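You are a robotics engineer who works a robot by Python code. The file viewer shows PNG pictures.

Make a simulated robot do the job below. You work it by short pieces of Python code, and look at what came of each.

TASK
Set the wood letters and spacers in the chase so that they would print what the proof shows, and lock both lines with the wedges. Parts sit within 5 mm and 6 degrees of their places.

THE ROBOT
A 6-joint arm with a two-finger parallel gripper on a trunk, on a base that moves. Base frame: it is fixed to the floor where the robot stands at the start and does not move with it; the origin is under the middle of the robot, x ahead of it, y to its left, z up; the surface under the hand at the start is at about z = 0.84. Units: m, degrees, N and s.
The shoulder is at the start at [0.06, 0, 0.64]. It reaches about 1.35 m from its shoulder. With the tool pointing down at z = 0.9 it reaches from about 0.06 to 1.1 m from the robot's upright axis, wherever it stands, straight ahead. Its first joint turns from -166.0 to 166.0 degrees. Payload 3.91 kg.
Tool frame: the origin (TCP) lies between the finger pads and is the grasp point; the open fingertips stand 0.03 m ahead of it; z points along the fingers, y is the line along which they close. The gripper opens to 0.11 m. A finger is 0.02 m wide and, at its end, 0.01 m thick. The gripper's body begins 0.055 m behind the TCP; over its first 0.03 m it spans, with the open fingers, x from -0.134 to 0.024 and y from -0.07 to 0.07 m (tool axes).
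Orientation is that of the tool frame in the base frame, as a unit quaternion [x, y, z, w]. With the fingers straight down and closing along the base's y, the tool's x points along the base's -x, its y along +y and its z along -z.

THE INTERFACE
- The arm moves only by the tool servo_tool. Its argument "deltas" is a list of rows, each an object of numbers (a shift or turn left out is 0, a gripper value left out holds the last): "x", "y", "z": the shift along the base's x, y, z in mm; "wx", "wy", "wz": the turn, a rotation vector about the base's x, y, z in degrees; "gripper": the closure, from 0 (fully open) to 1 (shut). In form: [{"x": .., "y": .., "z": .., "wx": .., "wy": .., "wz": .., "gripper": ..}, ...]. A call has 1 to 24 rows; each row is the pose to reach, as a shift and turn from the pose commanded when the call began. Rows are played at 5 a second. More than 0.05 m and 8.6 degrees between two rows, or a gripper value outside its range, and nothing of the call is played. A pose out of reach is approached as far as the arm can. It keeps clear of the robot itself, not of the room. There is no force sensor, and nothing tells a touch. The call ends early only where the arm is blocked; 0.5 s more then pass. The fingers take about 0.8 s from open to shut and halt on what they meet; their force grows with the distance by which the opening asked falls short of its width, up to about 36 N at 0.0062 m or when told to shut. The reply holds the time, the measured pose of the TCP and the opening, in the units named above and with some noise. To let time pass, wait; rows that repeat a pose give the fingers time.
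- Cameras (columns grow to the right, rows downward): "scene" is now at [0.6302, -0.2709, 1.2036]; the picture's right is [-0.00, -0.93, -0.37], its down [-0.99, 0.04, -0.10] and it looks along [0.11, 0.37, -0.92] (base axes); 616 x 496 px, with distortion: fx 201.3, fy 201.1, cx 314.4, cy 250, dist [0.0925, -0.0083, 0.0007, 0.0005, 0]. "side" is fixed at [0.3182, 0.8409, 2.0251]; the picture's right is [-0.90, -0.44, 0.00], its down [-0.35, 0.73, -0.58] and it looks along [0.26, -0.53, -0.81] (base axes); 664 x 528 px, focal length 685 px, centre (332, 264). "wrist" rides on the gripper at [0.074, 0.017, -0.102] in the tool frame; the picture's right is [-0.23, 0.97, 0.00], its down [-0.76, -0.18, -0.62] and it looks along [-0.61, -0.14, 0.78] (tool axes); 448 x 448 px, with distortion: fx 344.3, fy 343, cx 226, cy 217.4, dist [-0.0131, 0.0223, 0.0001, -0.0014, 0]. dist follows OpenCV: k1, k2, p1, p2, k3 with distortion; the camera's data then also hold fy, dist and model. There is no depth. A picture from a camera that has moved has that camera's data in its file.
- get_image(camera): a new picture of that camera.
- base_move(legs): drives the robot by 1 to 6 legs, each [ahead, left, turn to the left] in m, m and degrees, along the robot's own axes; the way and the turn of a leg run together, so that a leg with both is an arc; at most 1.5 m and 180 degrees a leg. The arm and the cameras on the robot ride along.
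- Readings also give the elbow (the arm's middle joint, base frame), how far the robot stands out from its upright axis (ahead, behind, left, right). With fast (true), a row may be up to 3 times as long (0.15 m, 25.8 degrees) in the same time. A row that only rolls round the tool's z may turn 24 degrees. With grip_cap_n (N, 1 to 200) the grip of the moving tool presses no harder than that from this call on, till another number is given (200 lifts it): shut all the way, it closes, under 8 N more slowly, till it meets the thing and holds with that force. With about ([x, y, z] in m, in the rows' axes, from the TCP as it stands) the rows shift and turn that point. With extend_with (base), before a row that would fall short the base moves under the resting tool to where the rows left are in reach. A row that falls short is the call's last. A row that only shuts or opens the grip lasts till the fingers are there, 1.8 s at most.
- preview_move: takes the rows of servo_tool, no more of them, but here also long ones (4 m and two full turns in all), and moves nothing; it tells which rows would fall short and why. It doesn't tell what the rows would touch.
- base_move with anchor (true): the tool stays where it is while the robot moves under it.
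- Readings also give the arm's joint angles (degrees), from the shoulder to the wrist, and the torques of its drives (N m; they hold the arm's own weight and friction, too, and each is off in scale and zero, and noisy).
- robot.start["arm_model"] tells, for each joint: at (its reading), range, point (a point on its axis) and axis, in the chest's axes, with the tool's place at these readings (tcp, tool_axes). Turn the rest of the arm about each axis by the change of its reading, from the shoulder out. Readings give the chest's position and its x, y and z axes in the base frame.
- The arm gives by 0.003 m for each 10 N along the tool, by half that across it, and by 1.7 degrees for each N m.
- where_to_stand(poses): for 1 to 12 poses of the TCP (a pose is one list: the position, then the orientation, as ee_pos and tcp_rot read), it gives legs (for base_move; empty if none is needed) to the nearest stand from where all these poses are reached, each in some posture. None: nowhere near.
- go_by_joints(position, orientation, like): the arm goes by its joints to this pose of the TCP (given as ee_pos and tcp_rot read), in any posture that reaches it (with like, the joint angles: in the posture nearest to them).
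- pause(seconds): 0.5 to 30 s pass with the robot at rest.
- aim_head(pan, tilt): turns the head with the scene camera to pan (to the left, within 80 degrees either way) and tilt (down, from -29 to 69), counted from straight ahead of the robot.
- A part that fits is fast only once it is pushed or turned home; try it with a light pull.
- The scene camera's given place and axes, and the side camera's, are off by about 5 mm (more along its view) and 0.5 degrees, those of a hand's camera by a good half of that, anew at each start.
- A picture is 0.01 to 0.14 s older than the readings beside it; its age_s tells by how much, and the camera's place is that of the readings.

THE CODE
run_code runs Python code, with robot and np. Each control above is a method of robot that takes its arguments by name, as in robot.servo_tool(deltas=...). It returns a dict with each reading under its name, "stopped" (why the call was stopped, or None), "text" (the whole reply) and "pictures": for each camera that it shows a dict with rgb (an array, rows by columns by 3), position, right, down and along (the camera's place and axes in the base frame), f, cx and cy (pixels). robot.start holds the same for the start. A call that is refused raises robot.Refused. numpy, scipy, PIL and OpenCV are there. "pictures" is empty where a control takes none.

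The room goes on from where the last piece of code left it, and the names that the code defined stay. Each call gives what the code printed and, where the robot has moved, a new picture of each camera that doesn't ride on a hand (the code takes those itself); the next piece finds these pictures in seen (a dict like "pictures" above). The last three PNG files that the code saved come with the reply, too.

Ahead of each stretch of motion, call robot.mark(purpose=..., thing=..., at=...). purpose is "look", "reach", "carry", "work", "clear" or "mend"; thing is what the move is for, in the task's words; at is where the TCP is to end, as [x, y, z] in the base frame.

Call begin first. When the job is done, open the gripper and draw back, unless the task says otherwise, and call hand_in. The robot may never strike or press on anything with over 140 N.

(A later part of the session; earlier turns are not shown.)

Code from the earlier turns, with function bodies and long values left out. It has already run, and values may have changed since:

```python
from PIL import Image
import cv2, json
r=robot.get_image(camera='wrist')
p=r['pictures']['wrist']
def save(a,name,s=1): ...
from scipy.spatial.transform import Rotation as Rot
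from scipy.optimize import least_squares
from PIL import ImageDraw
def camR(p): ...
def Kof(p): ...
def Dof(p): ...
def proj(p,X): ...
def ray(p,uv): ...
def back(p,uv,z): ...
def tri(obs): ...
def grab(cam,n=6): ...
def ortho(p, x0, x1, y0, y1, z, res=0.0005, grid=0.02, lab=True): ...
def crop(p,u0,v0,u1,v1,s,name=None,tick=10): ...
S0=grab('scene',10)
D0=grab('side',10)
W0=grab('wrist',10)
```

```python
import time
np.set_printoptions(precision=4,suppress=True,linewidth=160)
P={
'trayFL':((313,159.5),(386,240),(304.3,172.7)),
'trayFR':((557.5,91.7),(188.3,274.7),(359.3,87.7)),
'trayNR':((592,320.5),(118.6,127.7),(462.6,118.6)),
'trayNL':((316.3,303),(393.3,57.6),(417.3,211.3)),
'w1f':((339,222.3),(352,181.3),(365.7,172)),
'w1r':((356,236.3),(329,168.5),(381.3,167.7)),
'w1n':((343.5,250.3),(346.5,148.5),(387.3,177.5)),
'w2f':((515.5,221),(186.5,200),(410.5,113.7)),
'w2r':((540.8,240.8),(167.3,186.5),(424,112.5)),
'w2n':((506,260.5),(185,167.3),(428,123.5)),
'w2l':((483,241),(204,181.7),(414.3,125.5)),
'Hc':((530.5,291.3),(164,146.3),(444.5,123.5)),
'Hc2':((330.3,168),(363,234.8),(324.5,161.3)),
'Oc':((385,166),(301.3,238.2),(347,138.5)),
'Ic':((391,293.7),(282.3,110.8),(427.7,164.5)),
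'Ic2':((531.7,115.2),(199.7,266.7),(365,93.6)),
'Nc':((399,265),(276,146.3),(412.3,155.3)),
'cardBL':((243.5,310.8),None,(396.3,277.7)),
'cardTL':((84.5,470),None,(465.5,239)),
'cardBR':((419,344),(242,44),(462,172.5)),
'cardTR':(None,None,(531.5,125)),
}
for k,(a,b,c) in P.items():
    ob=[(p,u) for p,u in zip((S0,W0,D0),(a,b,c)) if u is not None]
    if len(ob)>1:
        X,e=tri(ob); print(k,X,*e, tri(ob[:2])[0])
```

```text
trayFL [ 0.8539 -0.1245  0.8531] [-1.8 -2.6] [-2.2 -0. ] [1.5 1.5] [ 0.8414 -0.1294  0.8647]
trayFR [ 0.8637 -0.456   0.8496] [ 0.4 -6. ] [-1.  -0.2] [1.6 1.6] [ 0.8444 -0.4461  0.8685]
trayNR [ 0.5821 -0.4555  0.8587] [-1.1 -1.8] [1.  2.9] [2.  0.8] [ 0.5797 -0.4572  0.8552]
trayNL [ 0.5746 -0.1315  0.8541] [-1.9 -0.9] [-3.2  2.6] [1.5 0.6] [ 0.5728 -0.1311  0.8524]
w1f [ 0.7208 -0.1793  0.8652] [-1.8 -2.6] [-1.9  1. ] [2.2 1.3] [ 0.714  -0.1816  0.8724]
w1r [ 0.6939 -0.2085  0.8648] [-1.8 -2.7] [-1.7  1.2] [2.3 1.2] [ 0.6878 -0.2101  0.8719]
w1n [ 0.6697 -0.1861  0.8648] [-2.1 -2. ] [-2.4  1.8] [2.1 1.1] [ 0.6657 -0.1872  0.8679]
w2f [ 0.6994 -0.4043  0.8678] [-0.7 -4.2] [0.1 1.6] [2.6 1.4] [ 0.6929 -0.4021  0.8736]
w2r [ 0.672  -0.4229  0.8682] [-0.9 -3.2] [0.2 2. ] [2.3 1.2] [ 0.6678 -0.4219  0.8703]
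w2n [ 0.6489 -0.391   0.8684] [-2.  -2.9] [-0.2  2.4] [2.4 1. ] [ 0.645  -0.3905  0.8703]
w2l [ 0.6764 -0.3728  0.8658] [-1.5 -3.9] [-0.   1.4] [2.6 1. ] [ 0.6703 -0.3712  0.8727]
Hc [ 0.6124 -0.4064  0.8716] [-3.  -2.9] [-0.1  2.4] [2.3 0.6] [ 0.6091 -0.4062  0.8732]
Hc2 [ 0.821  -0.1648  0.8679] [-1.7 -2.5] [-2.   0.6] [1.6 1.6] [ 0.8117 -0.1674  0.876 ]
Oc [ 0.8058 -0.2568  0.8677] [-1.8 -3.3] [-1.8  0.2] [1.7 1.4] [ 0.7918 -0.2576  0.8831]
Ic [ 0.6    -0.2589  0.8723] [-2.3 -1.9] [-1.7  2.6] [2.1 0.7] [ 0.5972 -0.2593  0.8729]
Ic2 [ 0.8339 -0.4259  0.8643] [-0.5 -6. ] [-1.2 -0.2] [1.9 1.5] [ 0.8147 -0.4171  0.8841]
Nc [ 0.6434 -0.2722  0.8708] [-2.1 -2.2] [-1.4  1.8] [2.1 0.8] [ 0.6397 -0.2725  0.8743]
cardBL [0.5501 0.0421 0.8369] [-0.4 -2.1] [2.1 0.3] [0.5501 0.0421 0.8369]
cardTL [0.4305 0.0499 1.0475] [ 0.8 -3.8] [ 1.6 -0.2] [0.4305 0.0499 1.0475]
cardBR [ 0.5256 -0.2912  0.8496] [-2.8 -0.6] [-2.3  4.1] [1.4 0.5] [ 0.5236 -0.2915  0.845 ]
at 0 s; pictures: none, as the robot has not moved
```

```python
def corr(p,d):
    q=dict(p); R=camR(p)
    R2=R@Rot.from_rotvec(d[:3]).as_matrix()
    q['position']=p['position']+R@d[3:6]
    q['right'],q['down'],q['along']=R2.T
    return q
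names=[k for k in P if sum(u is not None for u in P[k])>1 and k!='cardBR']
P.update({'FL':((117,266),None,(251,434.5)),'FR':((196.5,276),None,(336.5,313)),'NR':((186.5,340),None,(402.5,347.5)),'in1L':((116.3,280.3),None,(276,431))})
names+=['FL','FR','NR','in1L']
cams0=(S0,W0,D0)
X0=np.array([tri([(p,u) for p,u in zip(cams0,P[k]) if u is not None])[0] for k in names])
groups=[['trayFL','trayFR','trayNR','trayNL'],['w1f','w1r','w1n','w2f','w2r','w2n','w2l'],['Hc','Hc2','Oc','Ic','Ic2','Nc'],['FL','FR','NR']]
sig=np.array([[np.radians(.5)]*3+[.005,.005,.008],[np.radians(.3)]*3+[.003]*3,[np.radians(.5)]*3+[.005,.005,.008]])
def res(v):
    d=v[:18].reshape(3,6); X=v[18:].reshape(-1,3); r=[]
    for j in range(3):
        q=corr(cams0[j],d[j])
        idx=[i for i,k in enumerate(names) if P[k][j] is not None]
        r.append(((proj(q,X[idx])-np.array([P[names[i]][j] for i in idx]))/0.4).ravel())
    r.append((d/sig).ravel())
    for g in groups:
        z=X[[names.index(k) for k in g],2]; r.append((z-z.mean())/0.0003)
    return np.concatenate(r)
o=least_squares(res,np.r_[np.zeros(18),X0.ravel()],x_scale=0.001)
d0=o.x[:18].reshape(3,6); print(np.degrees(d0[:,:3]),d0[:,3:]*1000,np.sqrt(np.mean(o.fun**2)))
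for k,x in zip(names,o.x[18:].reshape(-1,3)): print(k,x)
S1,W1,D1=[corr(p,d) for p,d in zip(cams0,d0)]
print(proj(D1,[S1['position'],W1['position'],[0.5116,-0.3037,1.1579],[0.5116,-0.3037+.055,1.1279]]))
save(np.hstack([ortho(p,0.56,0.88,-0.47,-0.11,0.872,0.0004) for p in (S1,W1)]),'a.png')
crop(D0,400,0,600,130,7,'b.png')
```

```text
[[-0.2421  0.1504  0.0507]
 [ 0.3374  0.0725 -0.0845]
 [-0.1082  0.3704  0.1308]] [[-5.791  -0.119  -2.7412]
 [-2.2323 -0.1732  0.5754]
 [-1.2491  1.5242  2.2334]] 0.5529835510984933
trayFL [ 0.8475 -0.1238  0.8541]
trayFR [ 0.8544 -0.4518  0.854 ]
trayNR [ 0.5771 -0.4579  0.854 ]
trayNL [ 0.5695 -0.13    0.8539]
w1f [ 0.7154 -0.1783  0.8652]
w1r [ 0.6884 -0.2075  0.8651]
w1n [ 0.6643 -0.1849  0.8651]
w2f [ 0.6943 -0.4043  0.8652]
w2r [ 0.6673 -0.4235  0.8651]
w2n [ 0.644  -0.3918  0.8652]
w2l [ 0.6708 -0.3724  0.8651]
Hc [ 0.6072 -0.4075  0.8694]
Hc2 [ 0.8144 -0.164   0.8694]
Oc [ 0.7992 -0.2555  0.8694]
Ic [ 0.595  -0.2581  0.8695]
Ic2 [ 0.8243 -0.422   0.8693]
Nc [ 0.6385 -0.2714  0.8694]
cardBL [0.5441 0.0462 0.8391]
cardTL [0.4244 0.0568 1.051 ]
FL [0.6481 0.4793 0.8446]
FR [0.6189 0.1825 0.8447]
NR [0.4707 0.1974 0.8445]
in1L [0.6086 0.457  0.8536]
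[[432.5657  33.0949]
 [540.8148  31.3981]
 [492.3524  60.6201]
 [480.8013  89.2533]]
at 0 s; pictures: a.png, b.png
```

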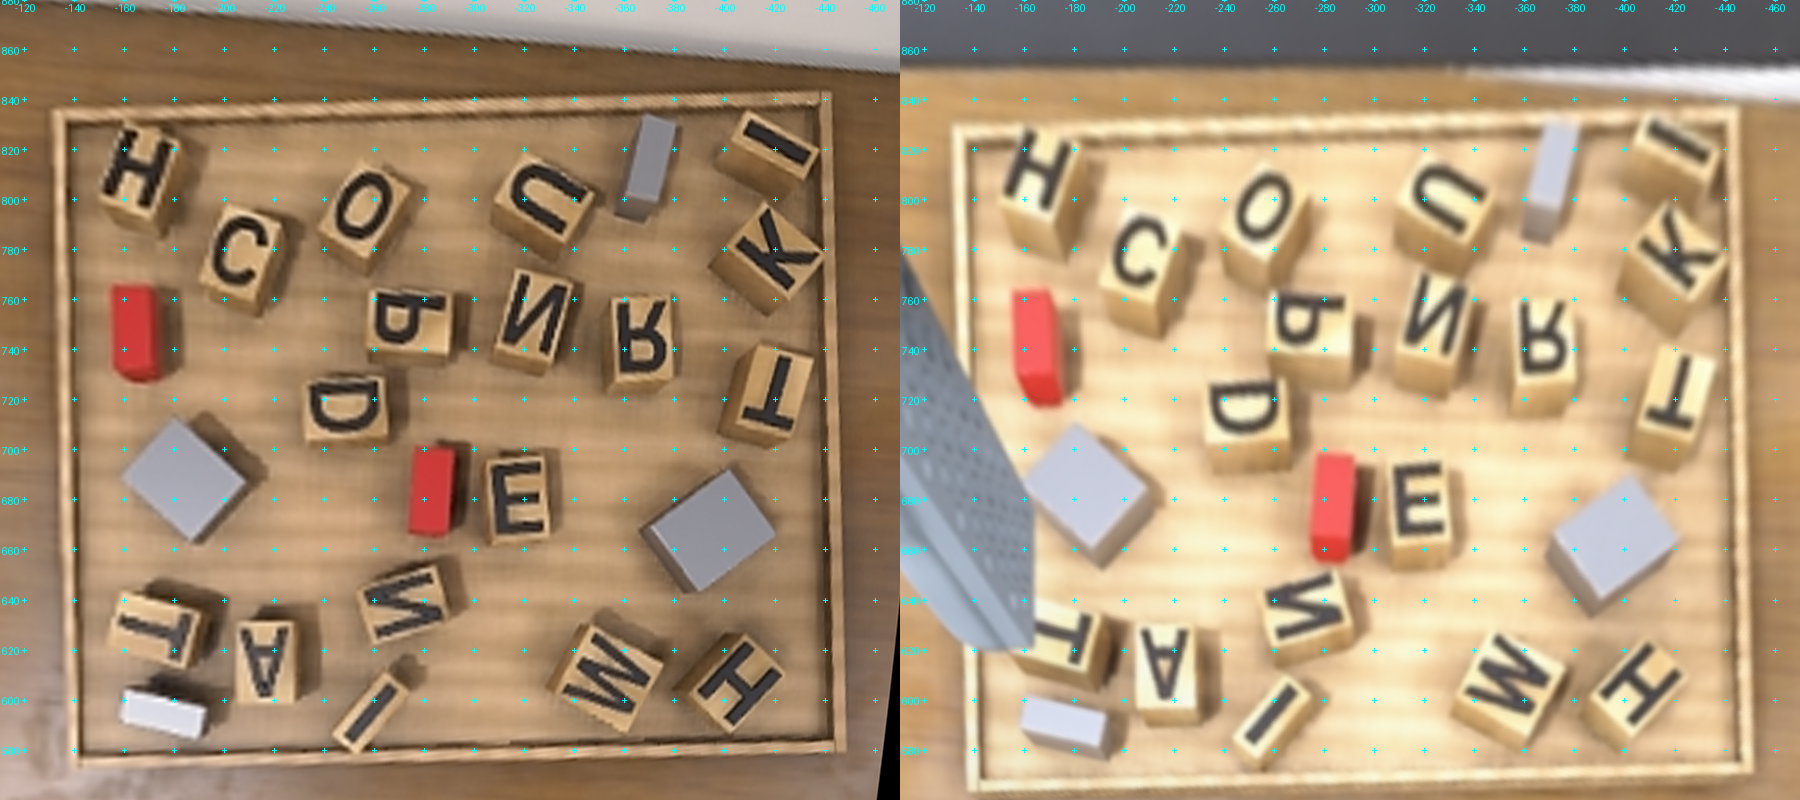

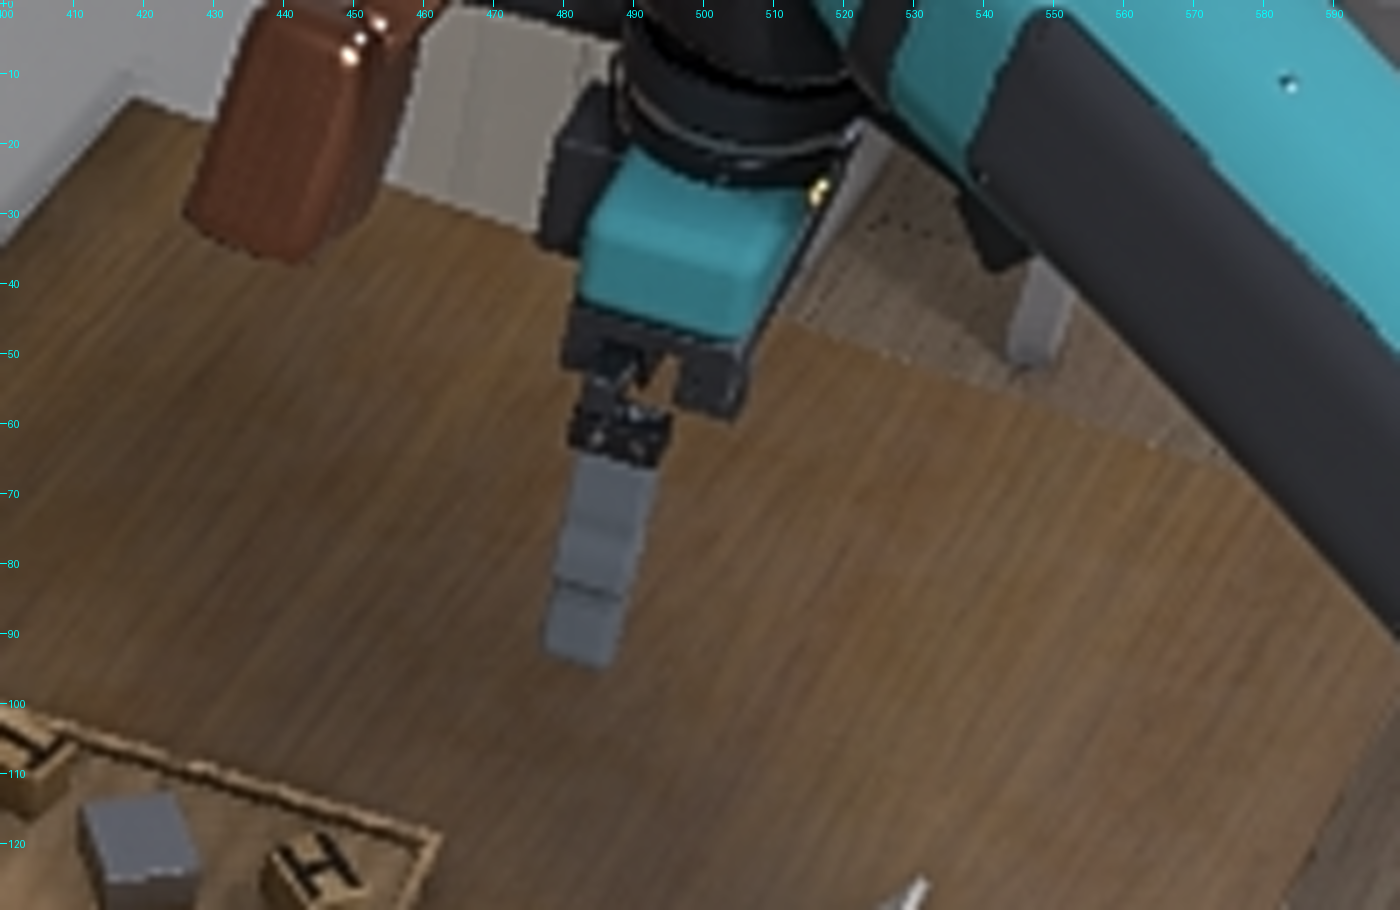

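```python
robot.mark(purpose='look',thing='shelf above the letters',at=[0.5116,-0.3037,1.1579])
r=robot.aim_head(pan=65,tilt=-15)
print(r['text'])
S2=grab('scene',6); print({a:b for a,b in S2.items() if a!='rgb'})
save(S2['rgb'],'a.png',2.5)
```

```text
clock: 1.5
ee_pos: [0.5118, -0.3038, 1.1575]
tcp_rot: [0.0, 1.0, 0.0, 0.0]
opening: 0.11
joint angles: [34.1, -3.8, 0.0, 84.9, 0.0, 98.8, -34.1]
joint torques: [-0.39, -20.19, -1.38, -20.46, 0.03, 0.01, -0.09]
elbow: [0.0635, -0.0021, 1.2342]
robot x, y, heading: [-0.0025, 0.0028, -0.1]
stands out: [0.658, 0.305, 0.305, 0.375]
chest position: [0.0611, 0.0004, 0.6387]
chest axes: [[1.0, 0.0, -0.0024], [0.0, 1.0, 0.001], [0.0024, -0.001, 1.0]]
head pan, tilt: [65.1, -15.0]
{'position': array([ 0.6441, -0.2284,  1.2518]), 'right': array([-0.0017, -0.42  , -0.9075]), 'down': array([-0.9663,  0.2344, -0.1067]), 'along': array([ 0.2576,  0.8767, -0.4063]), 'f': 201.3, 'cx': 314.4, 'cy': 250.0, 'fy': 201.1, 'dist': array([ 0.0925, -0.0083,  0.0007,  0.0005,  0.    ]), 'model': 'radial', 'age_s': 0.098, 'cam': 'scene'}
at 2 s; pictures: scene, side, a.png
```

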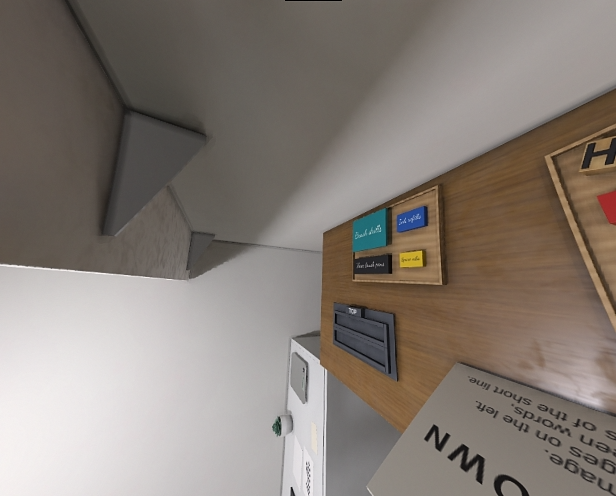

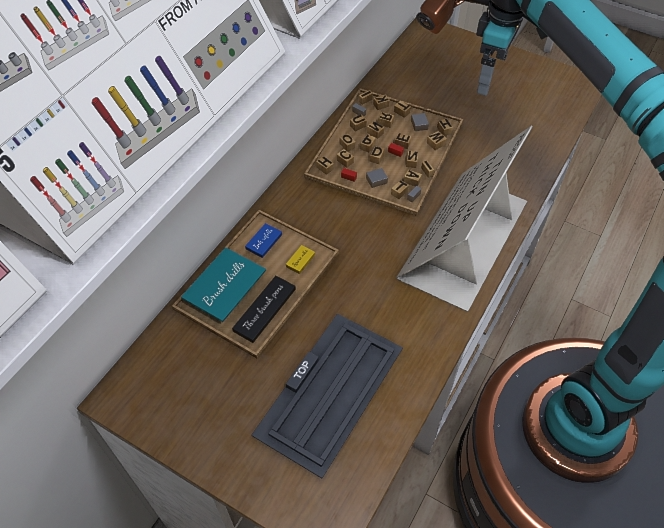

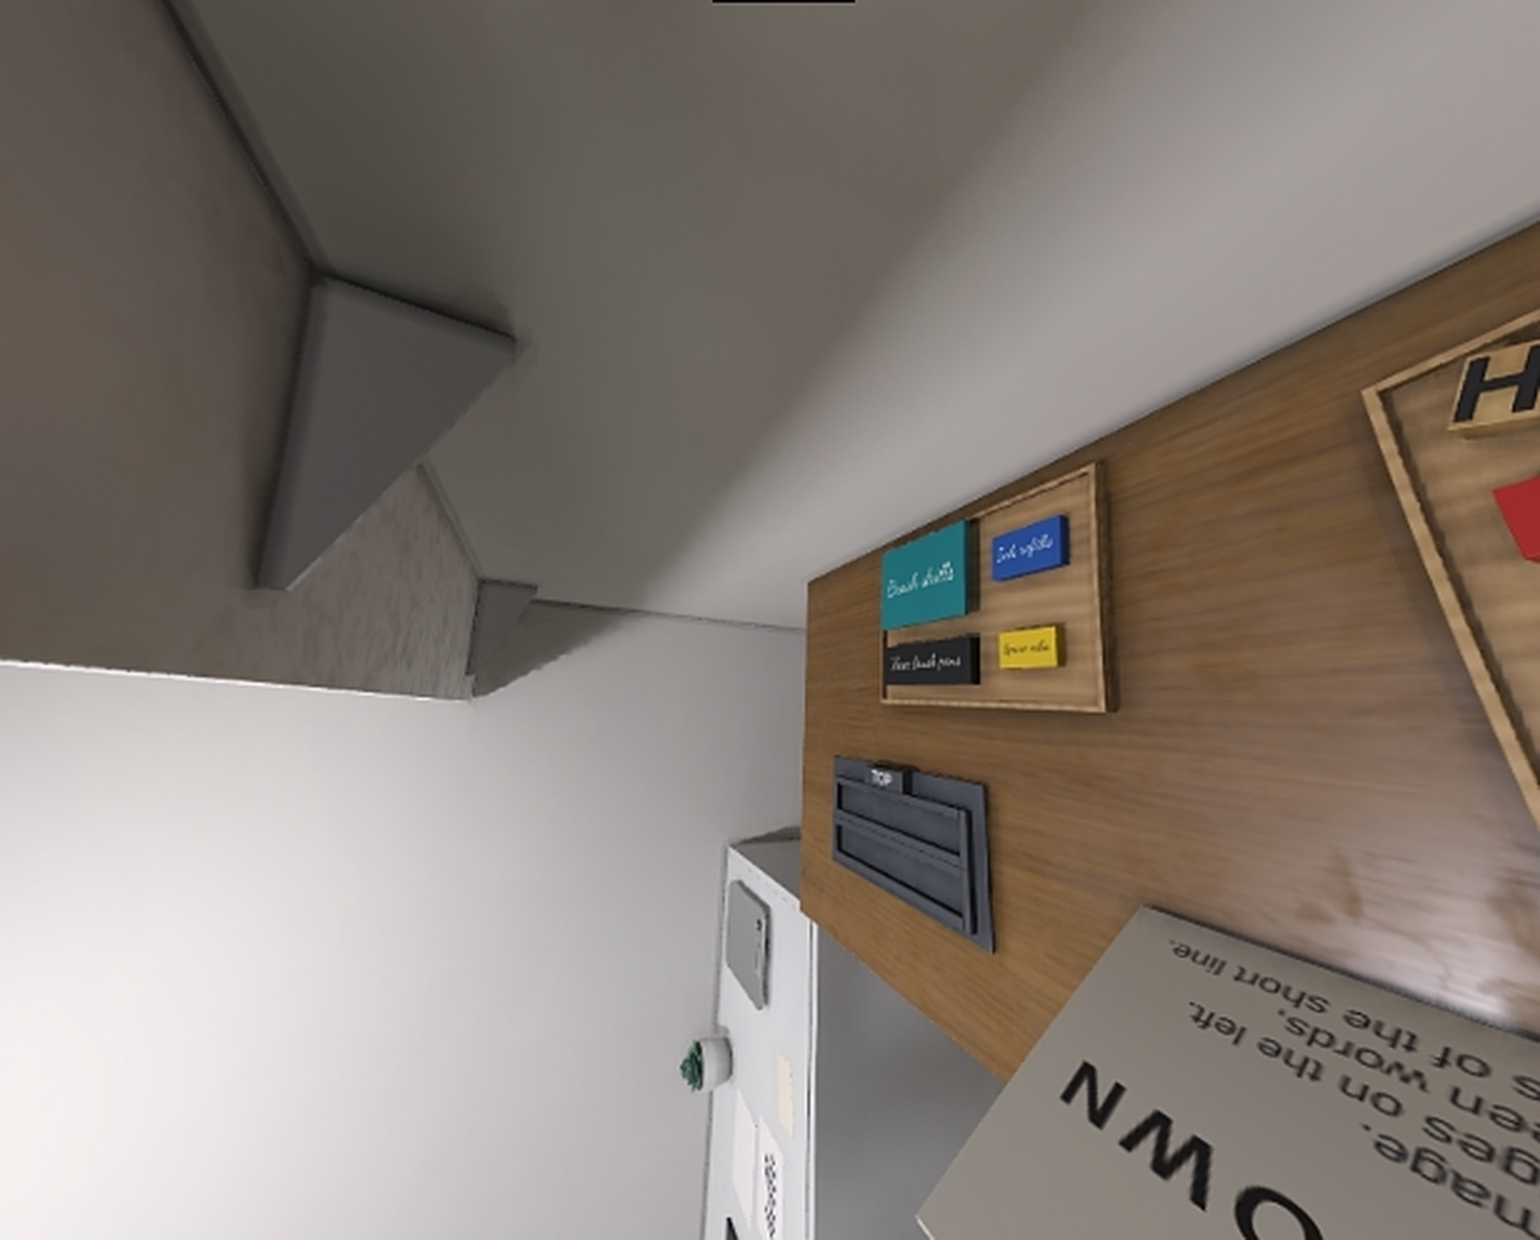

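```python
S2c=corr(S2,d0[0])
e=back(D1,[(79.5,409),(418.5,14)],0.84); print('table far edge',e)
e2=back(S1,[(109,165),(614,71)],0.84); print(e2)
dw=e[0]-e[1]; dw/=np.linalg.norm(dw); nw=np.array([dw[1],-dw[0],0]); print('dir',dw,np.degrees(np.arctan2(dw[0],dw[1])),nw, nw@e[0])
for off in (0.0,0.02):
    for nm,uv in [('sh wall1',(165/2.5,0)),('brk top',(315/2.5,268/2.5)),('brk low',(515/2.5,342/2.5)),('far',(480/2.5,577/2.5))]:
        d=ray(S2c,uv)[0]; t=(nw@e[0]+off-nw@S2c['position'])/(nw@d); print(off,nm,S2c['position']+t*d)
# front edge from two planes
def plane(p,a,b):
    n=np.cross(*ray(p,[a,b])); n/=np.linalg.norm(n); return n,n@p['position']
n1,c1=plane(S2c,(0,264.5),(186,279.5)); n2,c2=plane(D1,(0,389),(396,0))
for y in(-0.5,0,0.5): print(np.linalg.solve(np.array([n1,n2,[0,1,0]]),[c1,c2,y]))
print('near edge',back(D1,[(368,527),(600,68)],0.84))
print('card',back(D1,[(396.3,277.7),(467.3,310.3),(526.5,200.7)],0.842), back(D1,[(465.5,239),(531.5,125)],1.051))
```

```text
table far edge [[ 0.9582  0.5716  0.84  ]
 [ 0.8387 -0.8339  0.84  ]]
[[ 0.9628  0.565   0.84  ]
 [ 0.8695 -0.5033  0.84  ]]
dir [0.0848 0.9964 0.    ] 4.863227720591455 [ 0.9964 -0.0848  0.    ] 0.9063406187259031
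0.0 sh wall1 [ 0.909  -0.0068  1.3947]
0.0 brk top [0.919  0.1103 1.3935]
0.0 brk low [0.9195 0.1167 1.2985]
0.0 far [0.9824 0.8557 1.391 ]
0.02 sh wall1 [0.9306 0.0112 1.4058]
0.02 brk top [0.9414 0.1378 1.4045]
0.02 brk low [0.942  0.1448 1.3018]
0.02 far [1.01   0.9439 1.4018]
[ 0.6241 -0.5     1.3358]
[0.6724 0.     1.3609]
[0.7207 0.5    1.386 ]
near edge [[ 0.3946  0.534   0.84  ]
 [ 0.3129 -0.8208  0.84  ]]
card [[ 0.5441  0.0484  0.842 ]
 [ 0.384   0.0602  0.842 ]
 [ 0.3583 -0.2768  0.842 ]] [[ 0.4246  0.0569  1.051 ]
 [ 0.3997 -0.2821  1.051 ]]
at 2 s; pictures: none, as the robot has not moved
```

```python
W2=grab('wrist',4); print(W2['position'],W2['right'],W2['along'])
robot.mark(purpose='look',thing='proof and fingertips',at=[0.5116,-0.3037,1.1579])
r=robot.aim_head(pan=0,tilt=30)
print(r['text'])
S3=grab('scene',8); print({a:b for a,b in S3.items() if a!='rgb'})
W3=grab('wrist',8); print(W3['position'],W3['right'],W3['along'])
D3=grab('side',8)
save(np.rot90(S3['rgb'],2).copy(),'a.png',2.5)
```

```text
[ 0.4359 -0.2855  1.2597] [0.2288 0.9734 0.0001] [ 0.6058 -0.1424 -0.7827]
clock: 3.3
ee_pos: [0.5118, -0.3038, 1.1575]
tcp_rot: [0.0, 1.0, 0.0, 0.0]
opening: 0.11
joint angles: [34.1, -3.8, 0.0, 84.9, 0.0, 98.8, -34.1]
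joint torques: [0.07, -20.96, -0.41, -20.17, -0.08, -0.03, -0.16]
elbow: [0.0635, -0.0021, 1.2342]
robot x, y, heading: [-0.0025, 0.0028, -0.1]
stands out: [0.621, 0.305, 0.305, 0.375]
chest position: [0.0611, 0.0004, 0.6387]
chest axes: [[1.0, 0.0, -0.0024], [0.0, 1.0, 0.001], [0.0024, -0.001, 1.0]]
head pan, tilt: [0.0, 30.0]
{'position': array([ 0.5705, -0.3044,  1.1937]), 'right': array([-0.0001, -1.    , -0.0016]), 'down': array([-0.8648, -0.0007,  0.5021]), 'along': array([-0.5021,  0.0014, -0.8648]), 'f': 201.3, 'cx': 314.4, 'cy': 250.0, 'fy': 201.1, 'dist': array([ 0.0925, -0.0083,  0.0007,  0.0005,  0.    ]), 'model': 'radial', 'age_s': 0.096, 'cam': 'scene'}
[ 0.4359 -0.2855  1.2597] [0.2288 0.9734 0.0001] [ 0.6058 -0.1423 -0.7827]
at 3 s; pictures: scene, side, a.png
```

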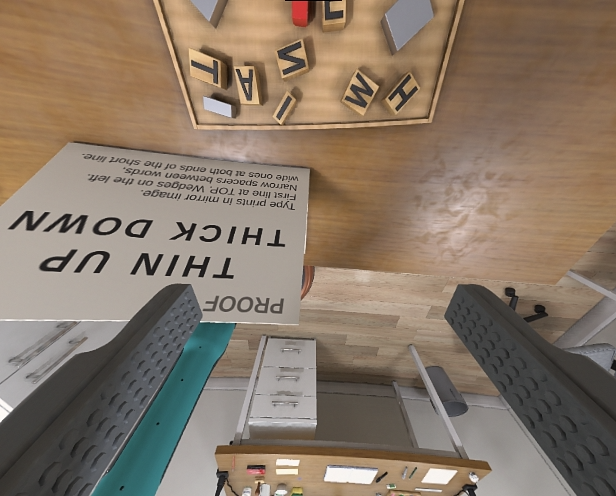

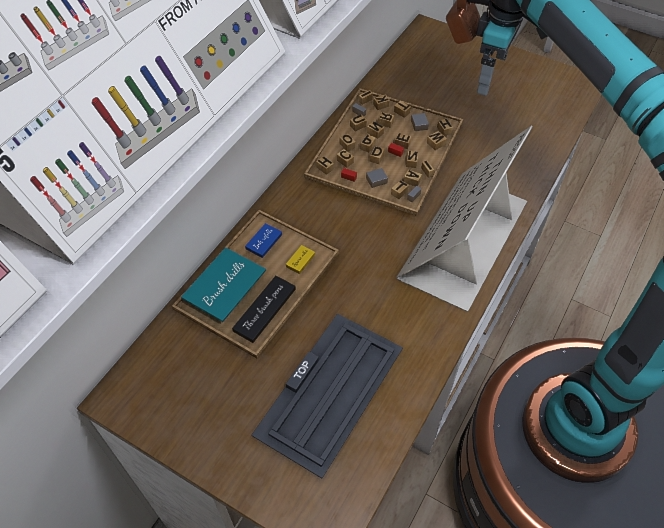

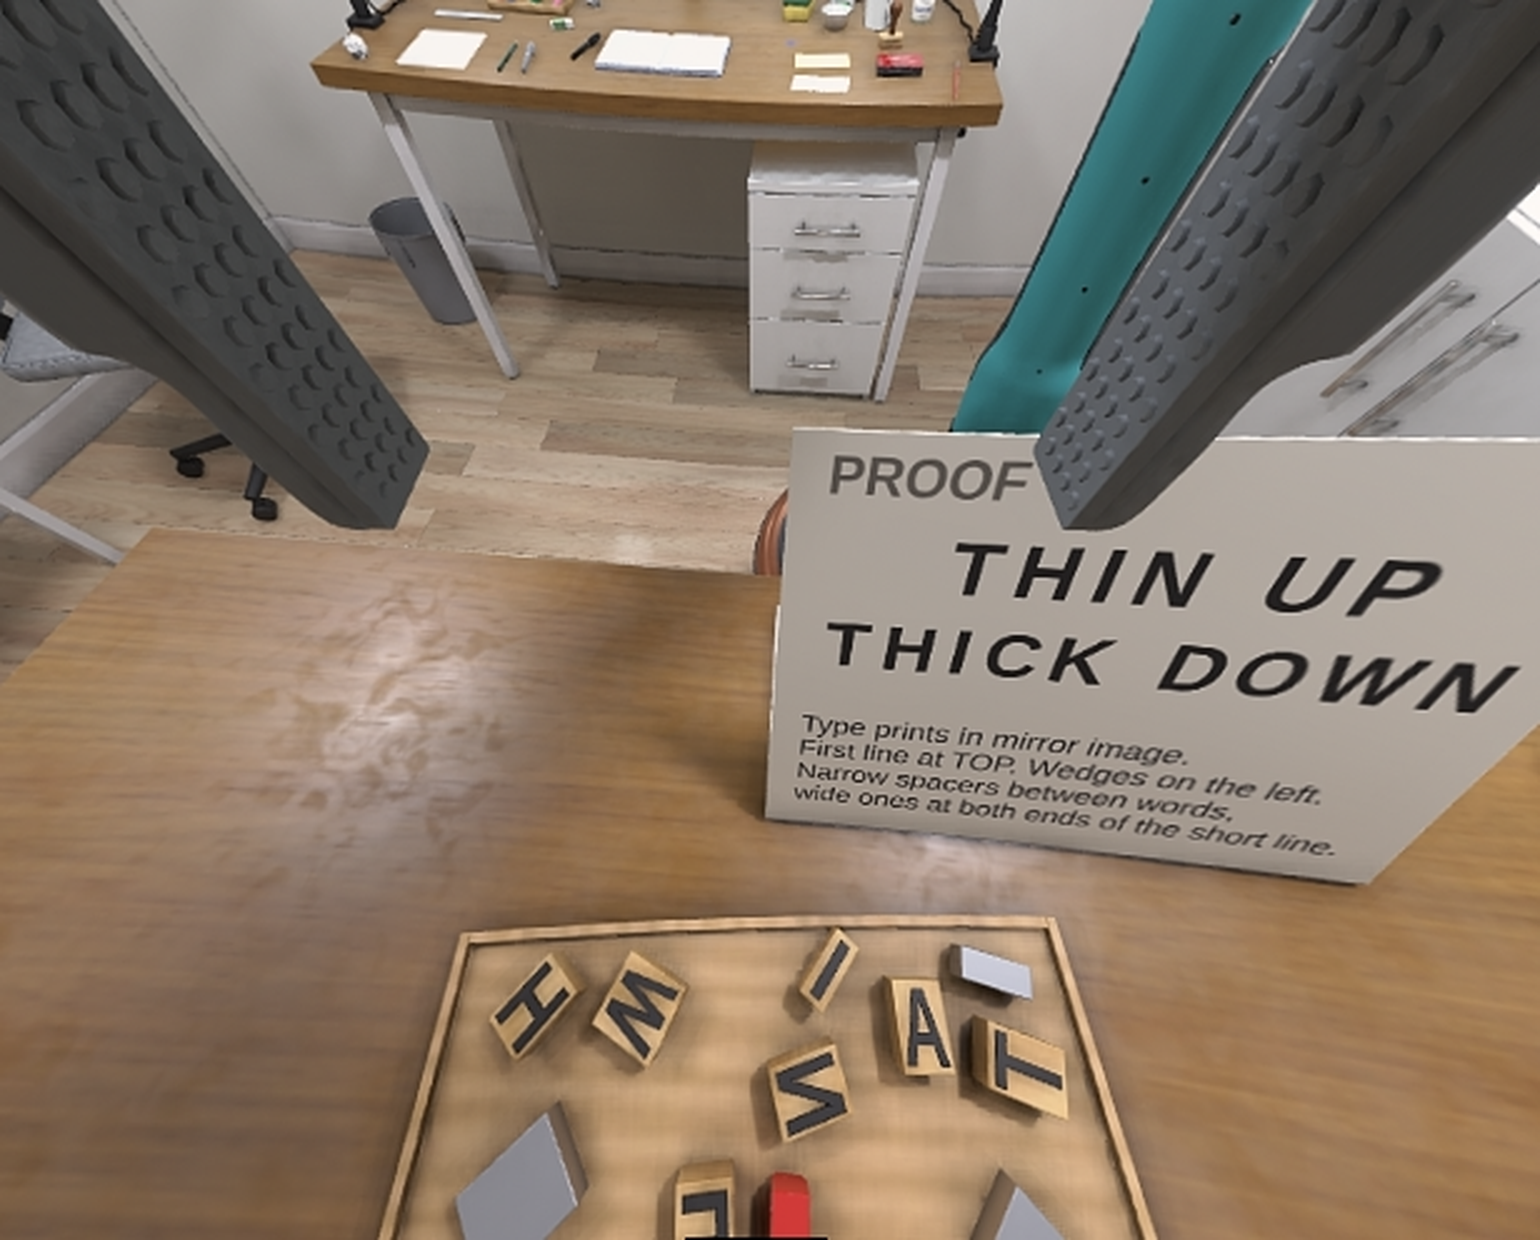

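```python
a=crop(S3,150,270,230,350,9); b=crop(S3,430,270,510,350,9); Image.fromarray(np.hstack([a,b])).save('a.png')
a=crop(W3,60,155,140,235,9); b=crop(W3,350,100,430,180,9); Image.fromarray(np.hstack([a,b])).save('b.png')
crop(S3,140,0,480,140,5,'c.png')
```

```text
at 3 s; pictures: a.png, b.png, c.png
```

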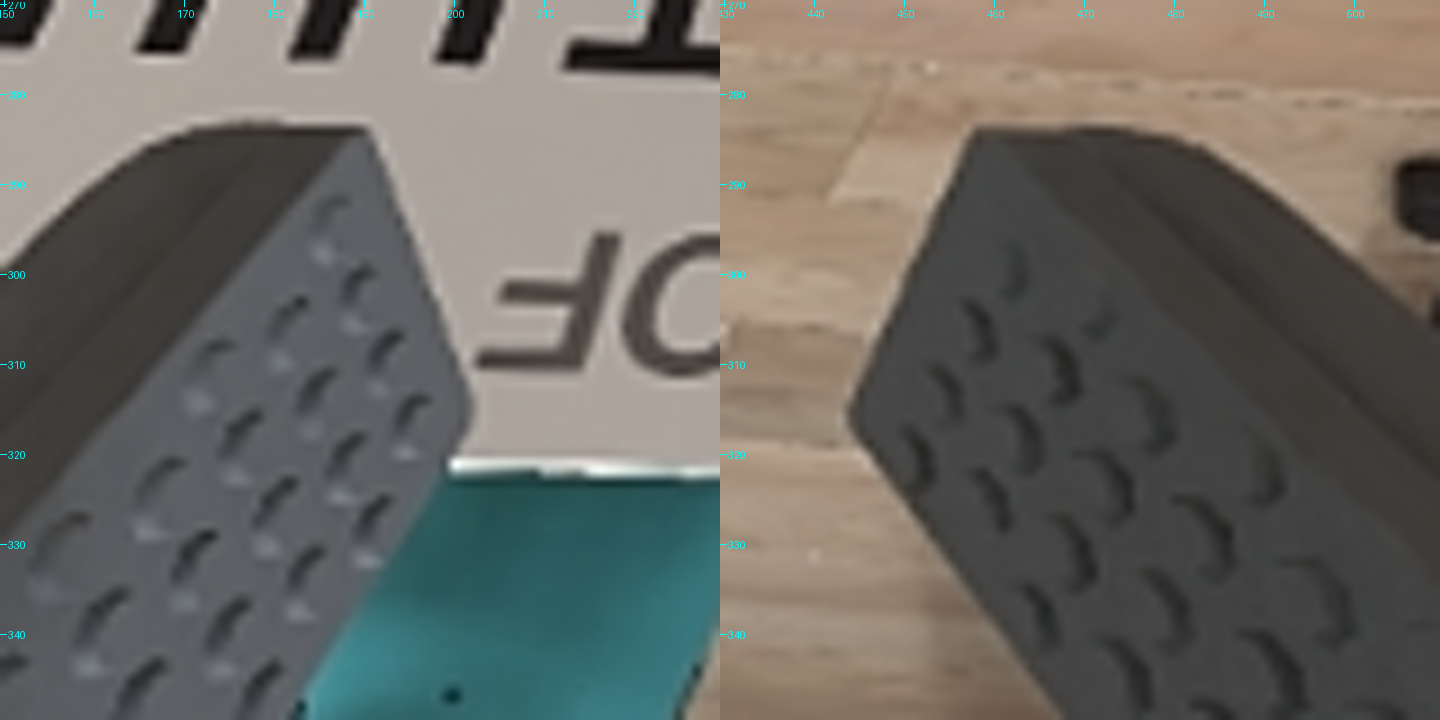

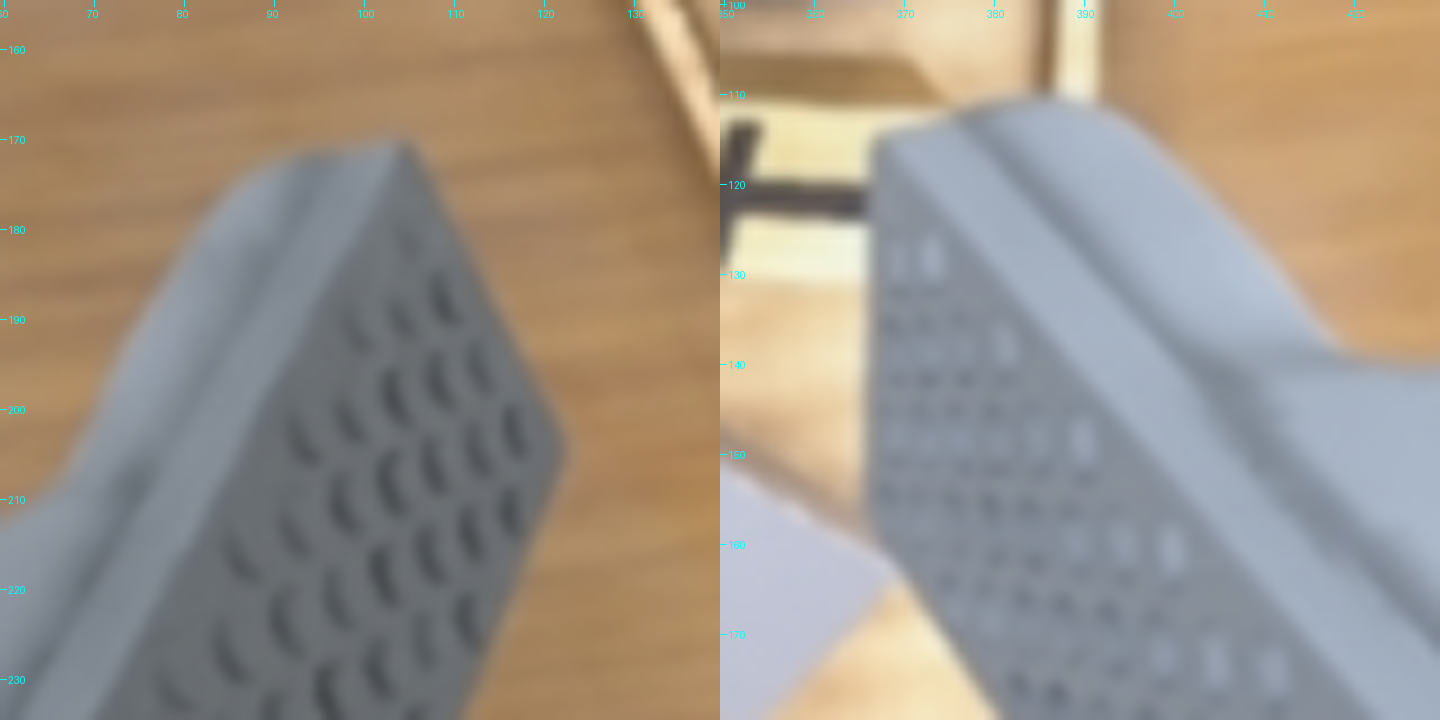

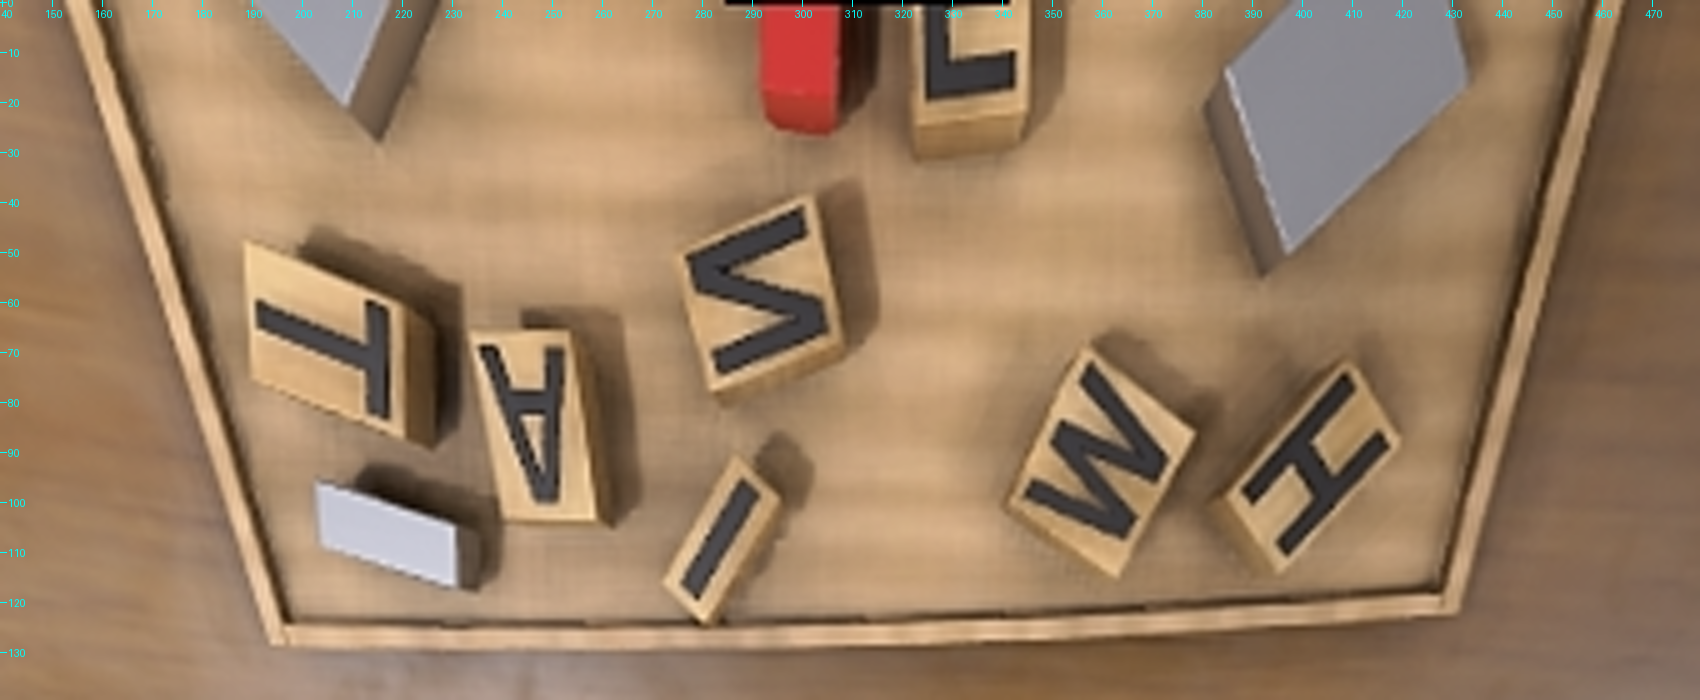

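```python
Rt0=Rot.from_quat([0,1,0,0]).as_matrix(); pt0=np.array([0.5118,-0.3038,1.1575])
MW=(Rt0.T@camR(W3),Rt0.T@(W3['position']-pt0)); MS=(Rt0.T@camR(S3),Rt0.T@(S3['position']-pt0))
print(MW,MS)
def toolof(p):
    M=MW if p['cam']=='wrist' else MS
    R=camR(p)@M[0].T; return R,p['position']-R@M[1]
P3={'trayNL':(194.2,128.3),'trayNR':(431,121.7),'w1n':(208.5,20.6),'w2n':(396.8,50.3),'w2l':(384.3,13.5),'w2r':(433.3,16.5),'Hc':(402.6,92.3),'Ic':(283.7,107.2),'Nc':(291,57.7),'cardBL':(68.5,142.5)}
FS=np.array([(190.3,283.6),(202.3,315.5),(457.8,283.7),(443.4,315.6)]); FW=np.array([(365.5,158),(366,114.5),(123,204.8),(104.5,169.5)])
def tips(a,b,c): return np.array([[-a,b,c],[a,b,c],[-a,-b,c],[a,-b,c]])
def res2(v):
    r=[res(v[:-9])]
    d=v[:18].reshape(3,6); X=v[18:-9].reshape(-1,3); dh=v[-9:-3]; a,b,c=v[-3:]
    s=corr(S3,d[0]+dh); w=corr(W3,d[1])
    r.append(((proj(s,X[[names.index(k) for k in P3]])-np.array(list(P3.values())))/0.4).ravel())
    T=tips(a,b,c)@Rt0.T+pt0
    r.append(((proj(s,T)-FS)/0.4).ravel()); r.append(((proj(w,T)-FW)/0.4).ravel())
    r.append(dh/np.array([.002]*3+[.0003]*3)); r.append([(a-.01)/.001,(b-.055)/.0003,(c-.03)/.0005])
    return np.concatenate(r)
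o2=least_squares(res2,np.r_[o.x,np.zeros(6),.01,.055,.03],x_scale=0.001)
d1=o2.x[:18].reshape(3,6); print(np.degrees(d1[:,:3]),d1[:,3:]*1000,np.sqrt(np.mean(o2.fun**2)),o2.x[-9:])
print(o2.fun[-45:]*.4)
for k,x in zip(names,o2.x[18:-9].reshape(-1,3)): print(k,x)
CAL={'scene':d1[0]+o2.x[-9:-3],'wrist':d1[1],'side':d1[2]}
def C(p): return corr(p,CAL[p['cam']])
S1,W1,D1=[corr(p,d) for p,d in zip(cams0,d1)]
save(ortho(S1,0.56,0.86,-0.47,-0.11,0.870,0.00022,grid=0.01),'a.png')
```

```text
(array([[-0.2288, -0.762 , -0.6059],
       [ 0.9735, -0.1792, -0.1423],
       [-0.0001, -0.6223,  0.7827]]), array([ 0.0759,  0.0183, -0.1022])) (array([[ 0.0001,  0.8648,  0.5021],
       [-1.    , -0.0007,  0.0014],
       [ 0.0016, -0.5021,  0.8648]]), array([-0.0587, -0.0006, -0.0362]))
[[-0.3999  0.154   0.0922]
 [ 0.1873  0.1417 -0.1412]
 [-0.0686  0.3575  0.1232]] [[-4.5079 -5.0158 -4.8473]
 [-4.0579  2.7532  3.4241]
 [-2.6219 -2.2512  7.4239]] 0.7143622712751713 [ 0.0008  0.0021 -0.0004 -0.0002 -0.     -0.      0.0097  0.0555  0.0298]
[-0.6369  0.0946 -0.0464  0.1614 -0.0789  0.0462 -0.1474 -0.0804  0.0962 -0.0999 -0.2563 -0.3092  0.4585  0.3206 -0.4266 -0.0131 -0.0007  0.1059  0.674
 -0.3473 -0.2119 -0.3663  0.3317  0.4072  0.1278 -0.3901 -0.2538  0.4858 -0.2779 -0.5508  0.128   0.2875 -0.194  -0.1867  0.3151  0.4025  0.1665  0.4197
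 -0.0829 -0.2433 -0.0315 -0.0621 -0.129   0.6343 -0.1858]
trayFL [ 0.8505 -0.1264  0.8562]
trayFR [ 0.8576 -0.4535  0.8561]
trayNR [ 0.5811 -0.46    0.8561]
trayNL [ 0.5732 -0.1334  0.8559]
w1f [ 0.7189 -0.1809  0.8671]
w1r [ 0.6919 -0.21    0.867 ]
w1n [ 0.6679 -0.1876  0.8669]
w2f [ 0.698  -0.4064  0.8671]
w2r [ 0.6708 -0.4257  0.867 ]
w2n [ 0.6478 -0.394   0.8671]
w2l [ 0.6743 -0.3744  0.867 ]
Hc [ 0.6111 -0.4095  0.8714]
Hc2 [ 0.8176 -0.1665  0.8714]
Oc [ 0.8025 -0.2578  0.8714]
Ic [ 0.5988 -0.2608  0.8714]
Ic2 [ 0.8277 -0.4239  0.8713]
Nc [ 0.6423 -0.2738  0.8713]
cardBL [0.5479 0.0452 0.8445]
cardTL [0.4285 0.0546 1.0535]
FL [0.6513 0.4752 0.8475]
FR [0.6223 0.1794 0.8476]
NR [0.4746 0.1944 0.8474]
in1L [0.612  0.453  0.8565]
at 3 s; pictures: a.png
```

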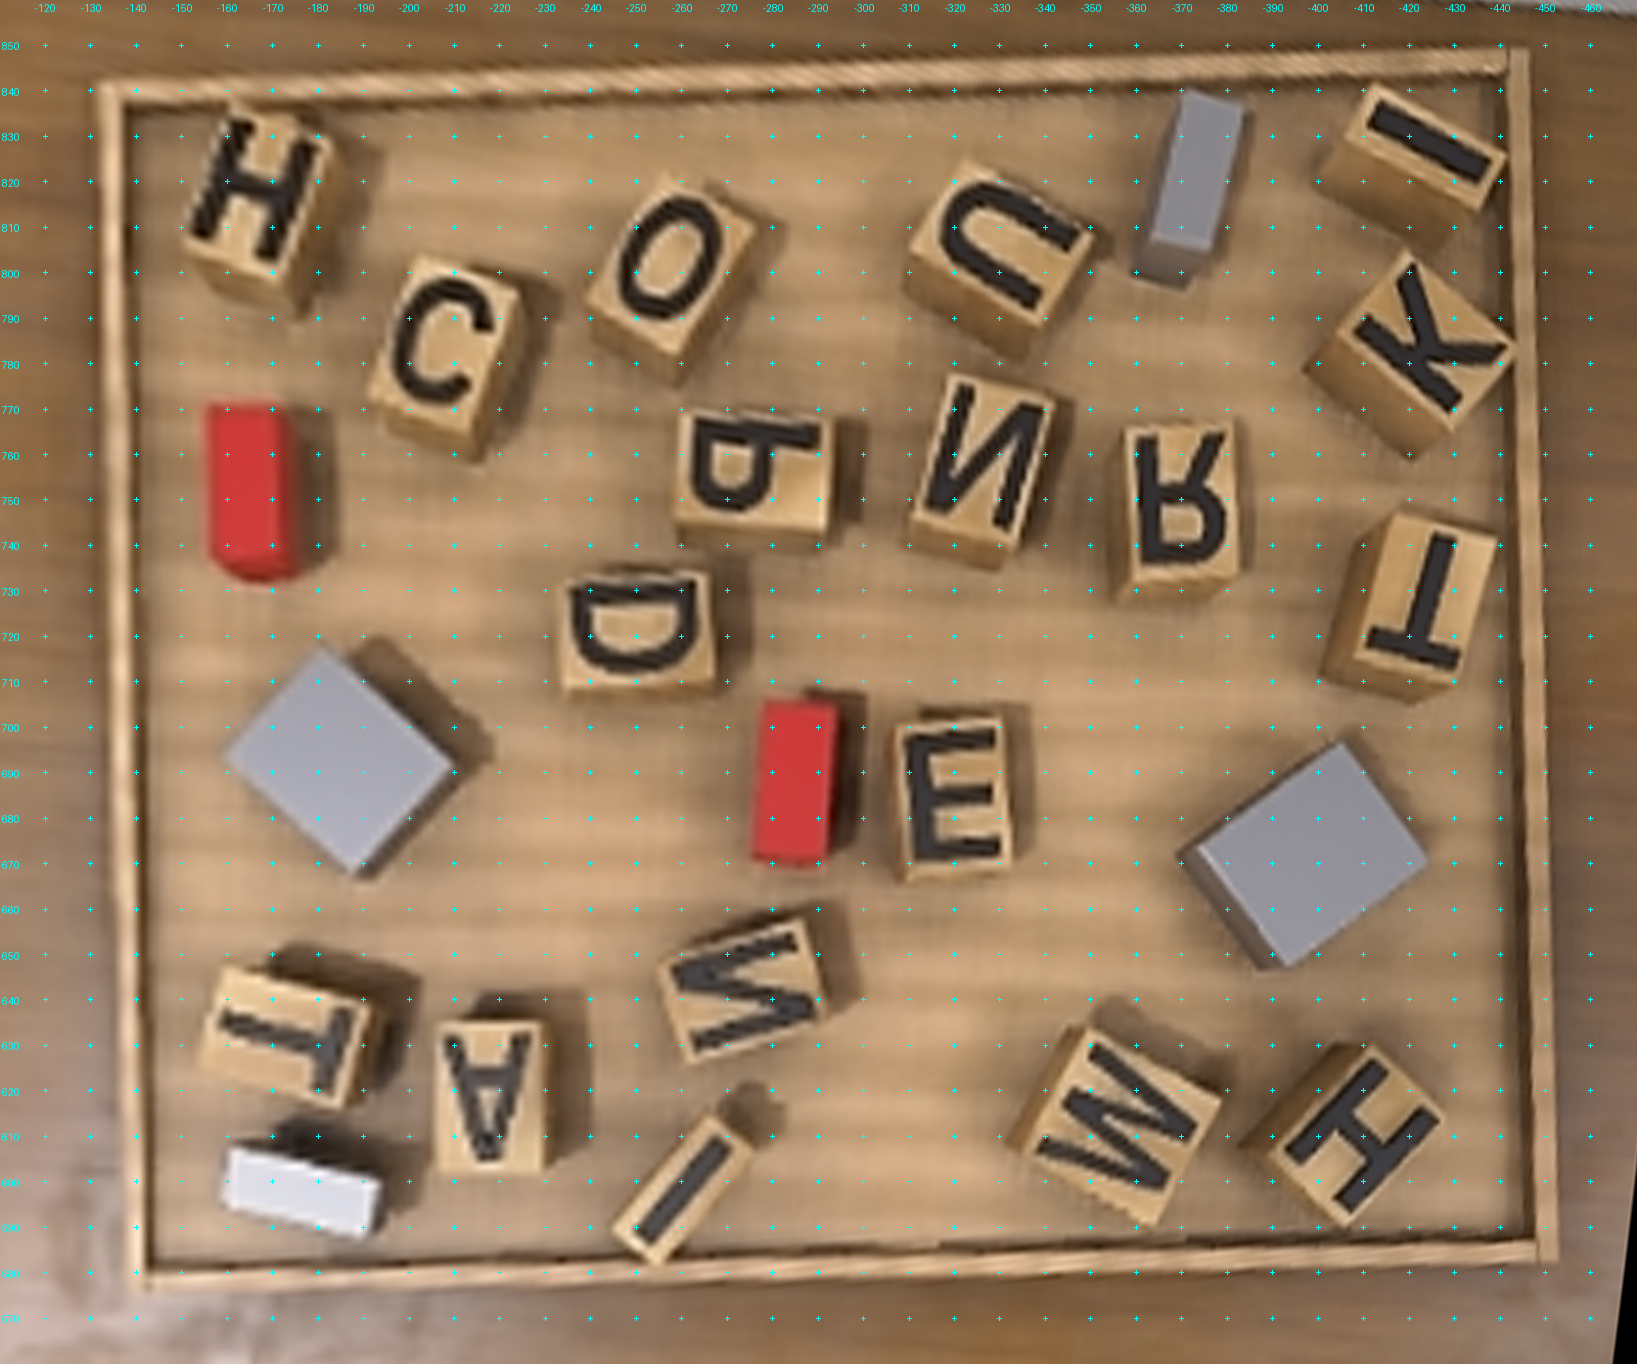

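```python
# name: x,y,theta(up),width class,kind
PT={'H2':(817.6,-166.5,-22,'n'),'C':(785,-208,163,'n'),'O':(802.5,-258,-30,'n'),'U':(807,-330,-124,'n'),'I2':(827.7,-424,62,'i'),'K':(785,-424,-132,'n'),
'P':(757,-276,88,'n'),'N2':(759,-327,-14,'n'),'R':(750,-369,183,'n'),'T2':(728,-425,165,'n'),'D':(722,-250,92,'n'),'E':(685,-320,184,'n'),'N1':(642,-274,-71,'n'),
'T1':(632,-174,-108,'n'),'A':(619,-218,180,'n'),'I1':(599,-261,-40,'i'),'W':(612,-356,59,'w'),'H1':(611,-409.5,-41,'n'),
'n1':(598,-176,-103,'s'),'n2':(823,-374.5,-12,'s'),'w1':(693,-185,-43,'S'),'w2':(672.7,-400,36,'S'),'q1':(753.5,-164,2,'q'),'q2':(688,-285,-5,'q')}
parts={k:dict(x=v[0]/1e3,y=v[1]/1e3,th=np.radians(v[2]),c=v[3],loc='tray') for k,v in PT.items()}
DIM=dict(L=.033,zf=.8465,wn=.024,wi=.0125,ww=.032,ws=.0125,wS=.039,wq=.016,hl=.025,hs=.0205,hq=.025,Lq=.033)
def dims(k,D=None):
    D=D or DIM; c=parts[k]['c']
    return (D['Lq'] if c=='q' else D['L']),D['w'+c],(D['hq'] if c=='q' else D['hs'] if c in'sS' else D['hl'])
SG=np.array([[a,b,c] for c in(0,1) for a,b in((1,1),(1,-1),(-1,-1),(-1,1))],float)
def boxv(x,y,th,L,w,z0,h):
    u=np.array([np.cos(th),np.sin(th),0]); l=np.array([-u[1],u[0],0])
    return np.array([x,y,z0])+SG[:,:1]*u*L/2+SG[:,1:2]*l*w/2+SG[:,2:]*np.array([0,0,h])
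def pv(k,D=None,pose=None):
    D=D or DIM; q=parts[k]; L,w,h=dims(k,D); x,y,th=pose if pose is not None else(q['x'],q['y'],q['th'])
    return boxv(x,y,th,L,w,q.get('z0',D['zf']),h)
FACES=[(4,5,6,7),(0,1,5,4),(1,2,6,5),(2,3,7,6),(3,0,4,7)]
def visedges(V,c):
    cen=V.mean(0); E=set()
    for f in FACES:
        fc=V[list(f)].mean(0); n=np.cross(V[f[1]]-V[f[0]],V[f[2]]-V[f[1]]); n*=np.sign(n@(fc-cen)); n/=np.linalg.norm(n)
        if n@(c-fc)/np.linalg.norm(c-fc)>0.03:
            for i in range(4): E.add(tuple(sorted((f[i],f[(i+1)%4]))))
    return sorted(E)
def overlay(p,Vs,box=None,s=4,name=None,col=(0,255,0),lines=()):
    u0,v0,u1,v1=box or (0,0,p['rgb'].shape[1],p['rgb'].shape[0])
    u0=max(0,int(u0));v0=max(0,int(v0));u1=int(u1);v1=int(v1)
    im=crop(p,u0,v0,u1,v1,s,tick=10 if s>=4 else 20).copy()
    segs=[(V[a],V[b]) for V in Vs for a,b in visedges(V,p['position'])]+list(lines)
    for A,B in segs:
        uv=proj(p,np.linspace(A,B,12))
        if (uv<-5000).any(): continue
        pts=((uv-[u0,v0]+.5)*s-.5)
        cv2.polylines(im,[np.round(pts*16).astype(np.int32)],False,col,1,cv2.LINE_AA,4)
    if name: Image.fromarray(im).save(name)
    return im
overlay(S1,[pv(k) for k in parts],(300,80,610,335),5,'a.png')
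e=back(D1,[(346,329),(361.5,337),(371,342),(387,350.3),(276,431),(292.5,441),(303,446.7),(319.7,456.7)],0.8565); print(e)
print(np.linalg.norm(e[0]-e[1]),np.linalg.norm(e[2]-e[3]),np.linalg.norm(e[4]-e[5]),np.linalg.norm(e[6]-e[7]),np.linalg.norm(e[0]-e[4]),np.linalg.norm(e[3]-e[7]))
crop(D0,40,380,220,528,7,'b.png')
```

```text
[[0.5878 0.2092 0.8565]
 [0.5531 0.2124 0.8565]
 [0.5321 0.2146 0.8565]
 [0.4971 0.2179 0.8565]
 [0.6121 0.4531 0.8565]
 [0.5771 0.4568 0.8565]
 [0.5557 0.458  0.8565]
 [0.5213 0.4615 0.8565]]
0.03483051147505102 0.035104796418294885 0.03518604326236934 0.03451755808106905 0.2450185584506358 0.2447760535642898
at 3 s; pictures: a.png, b.png
```

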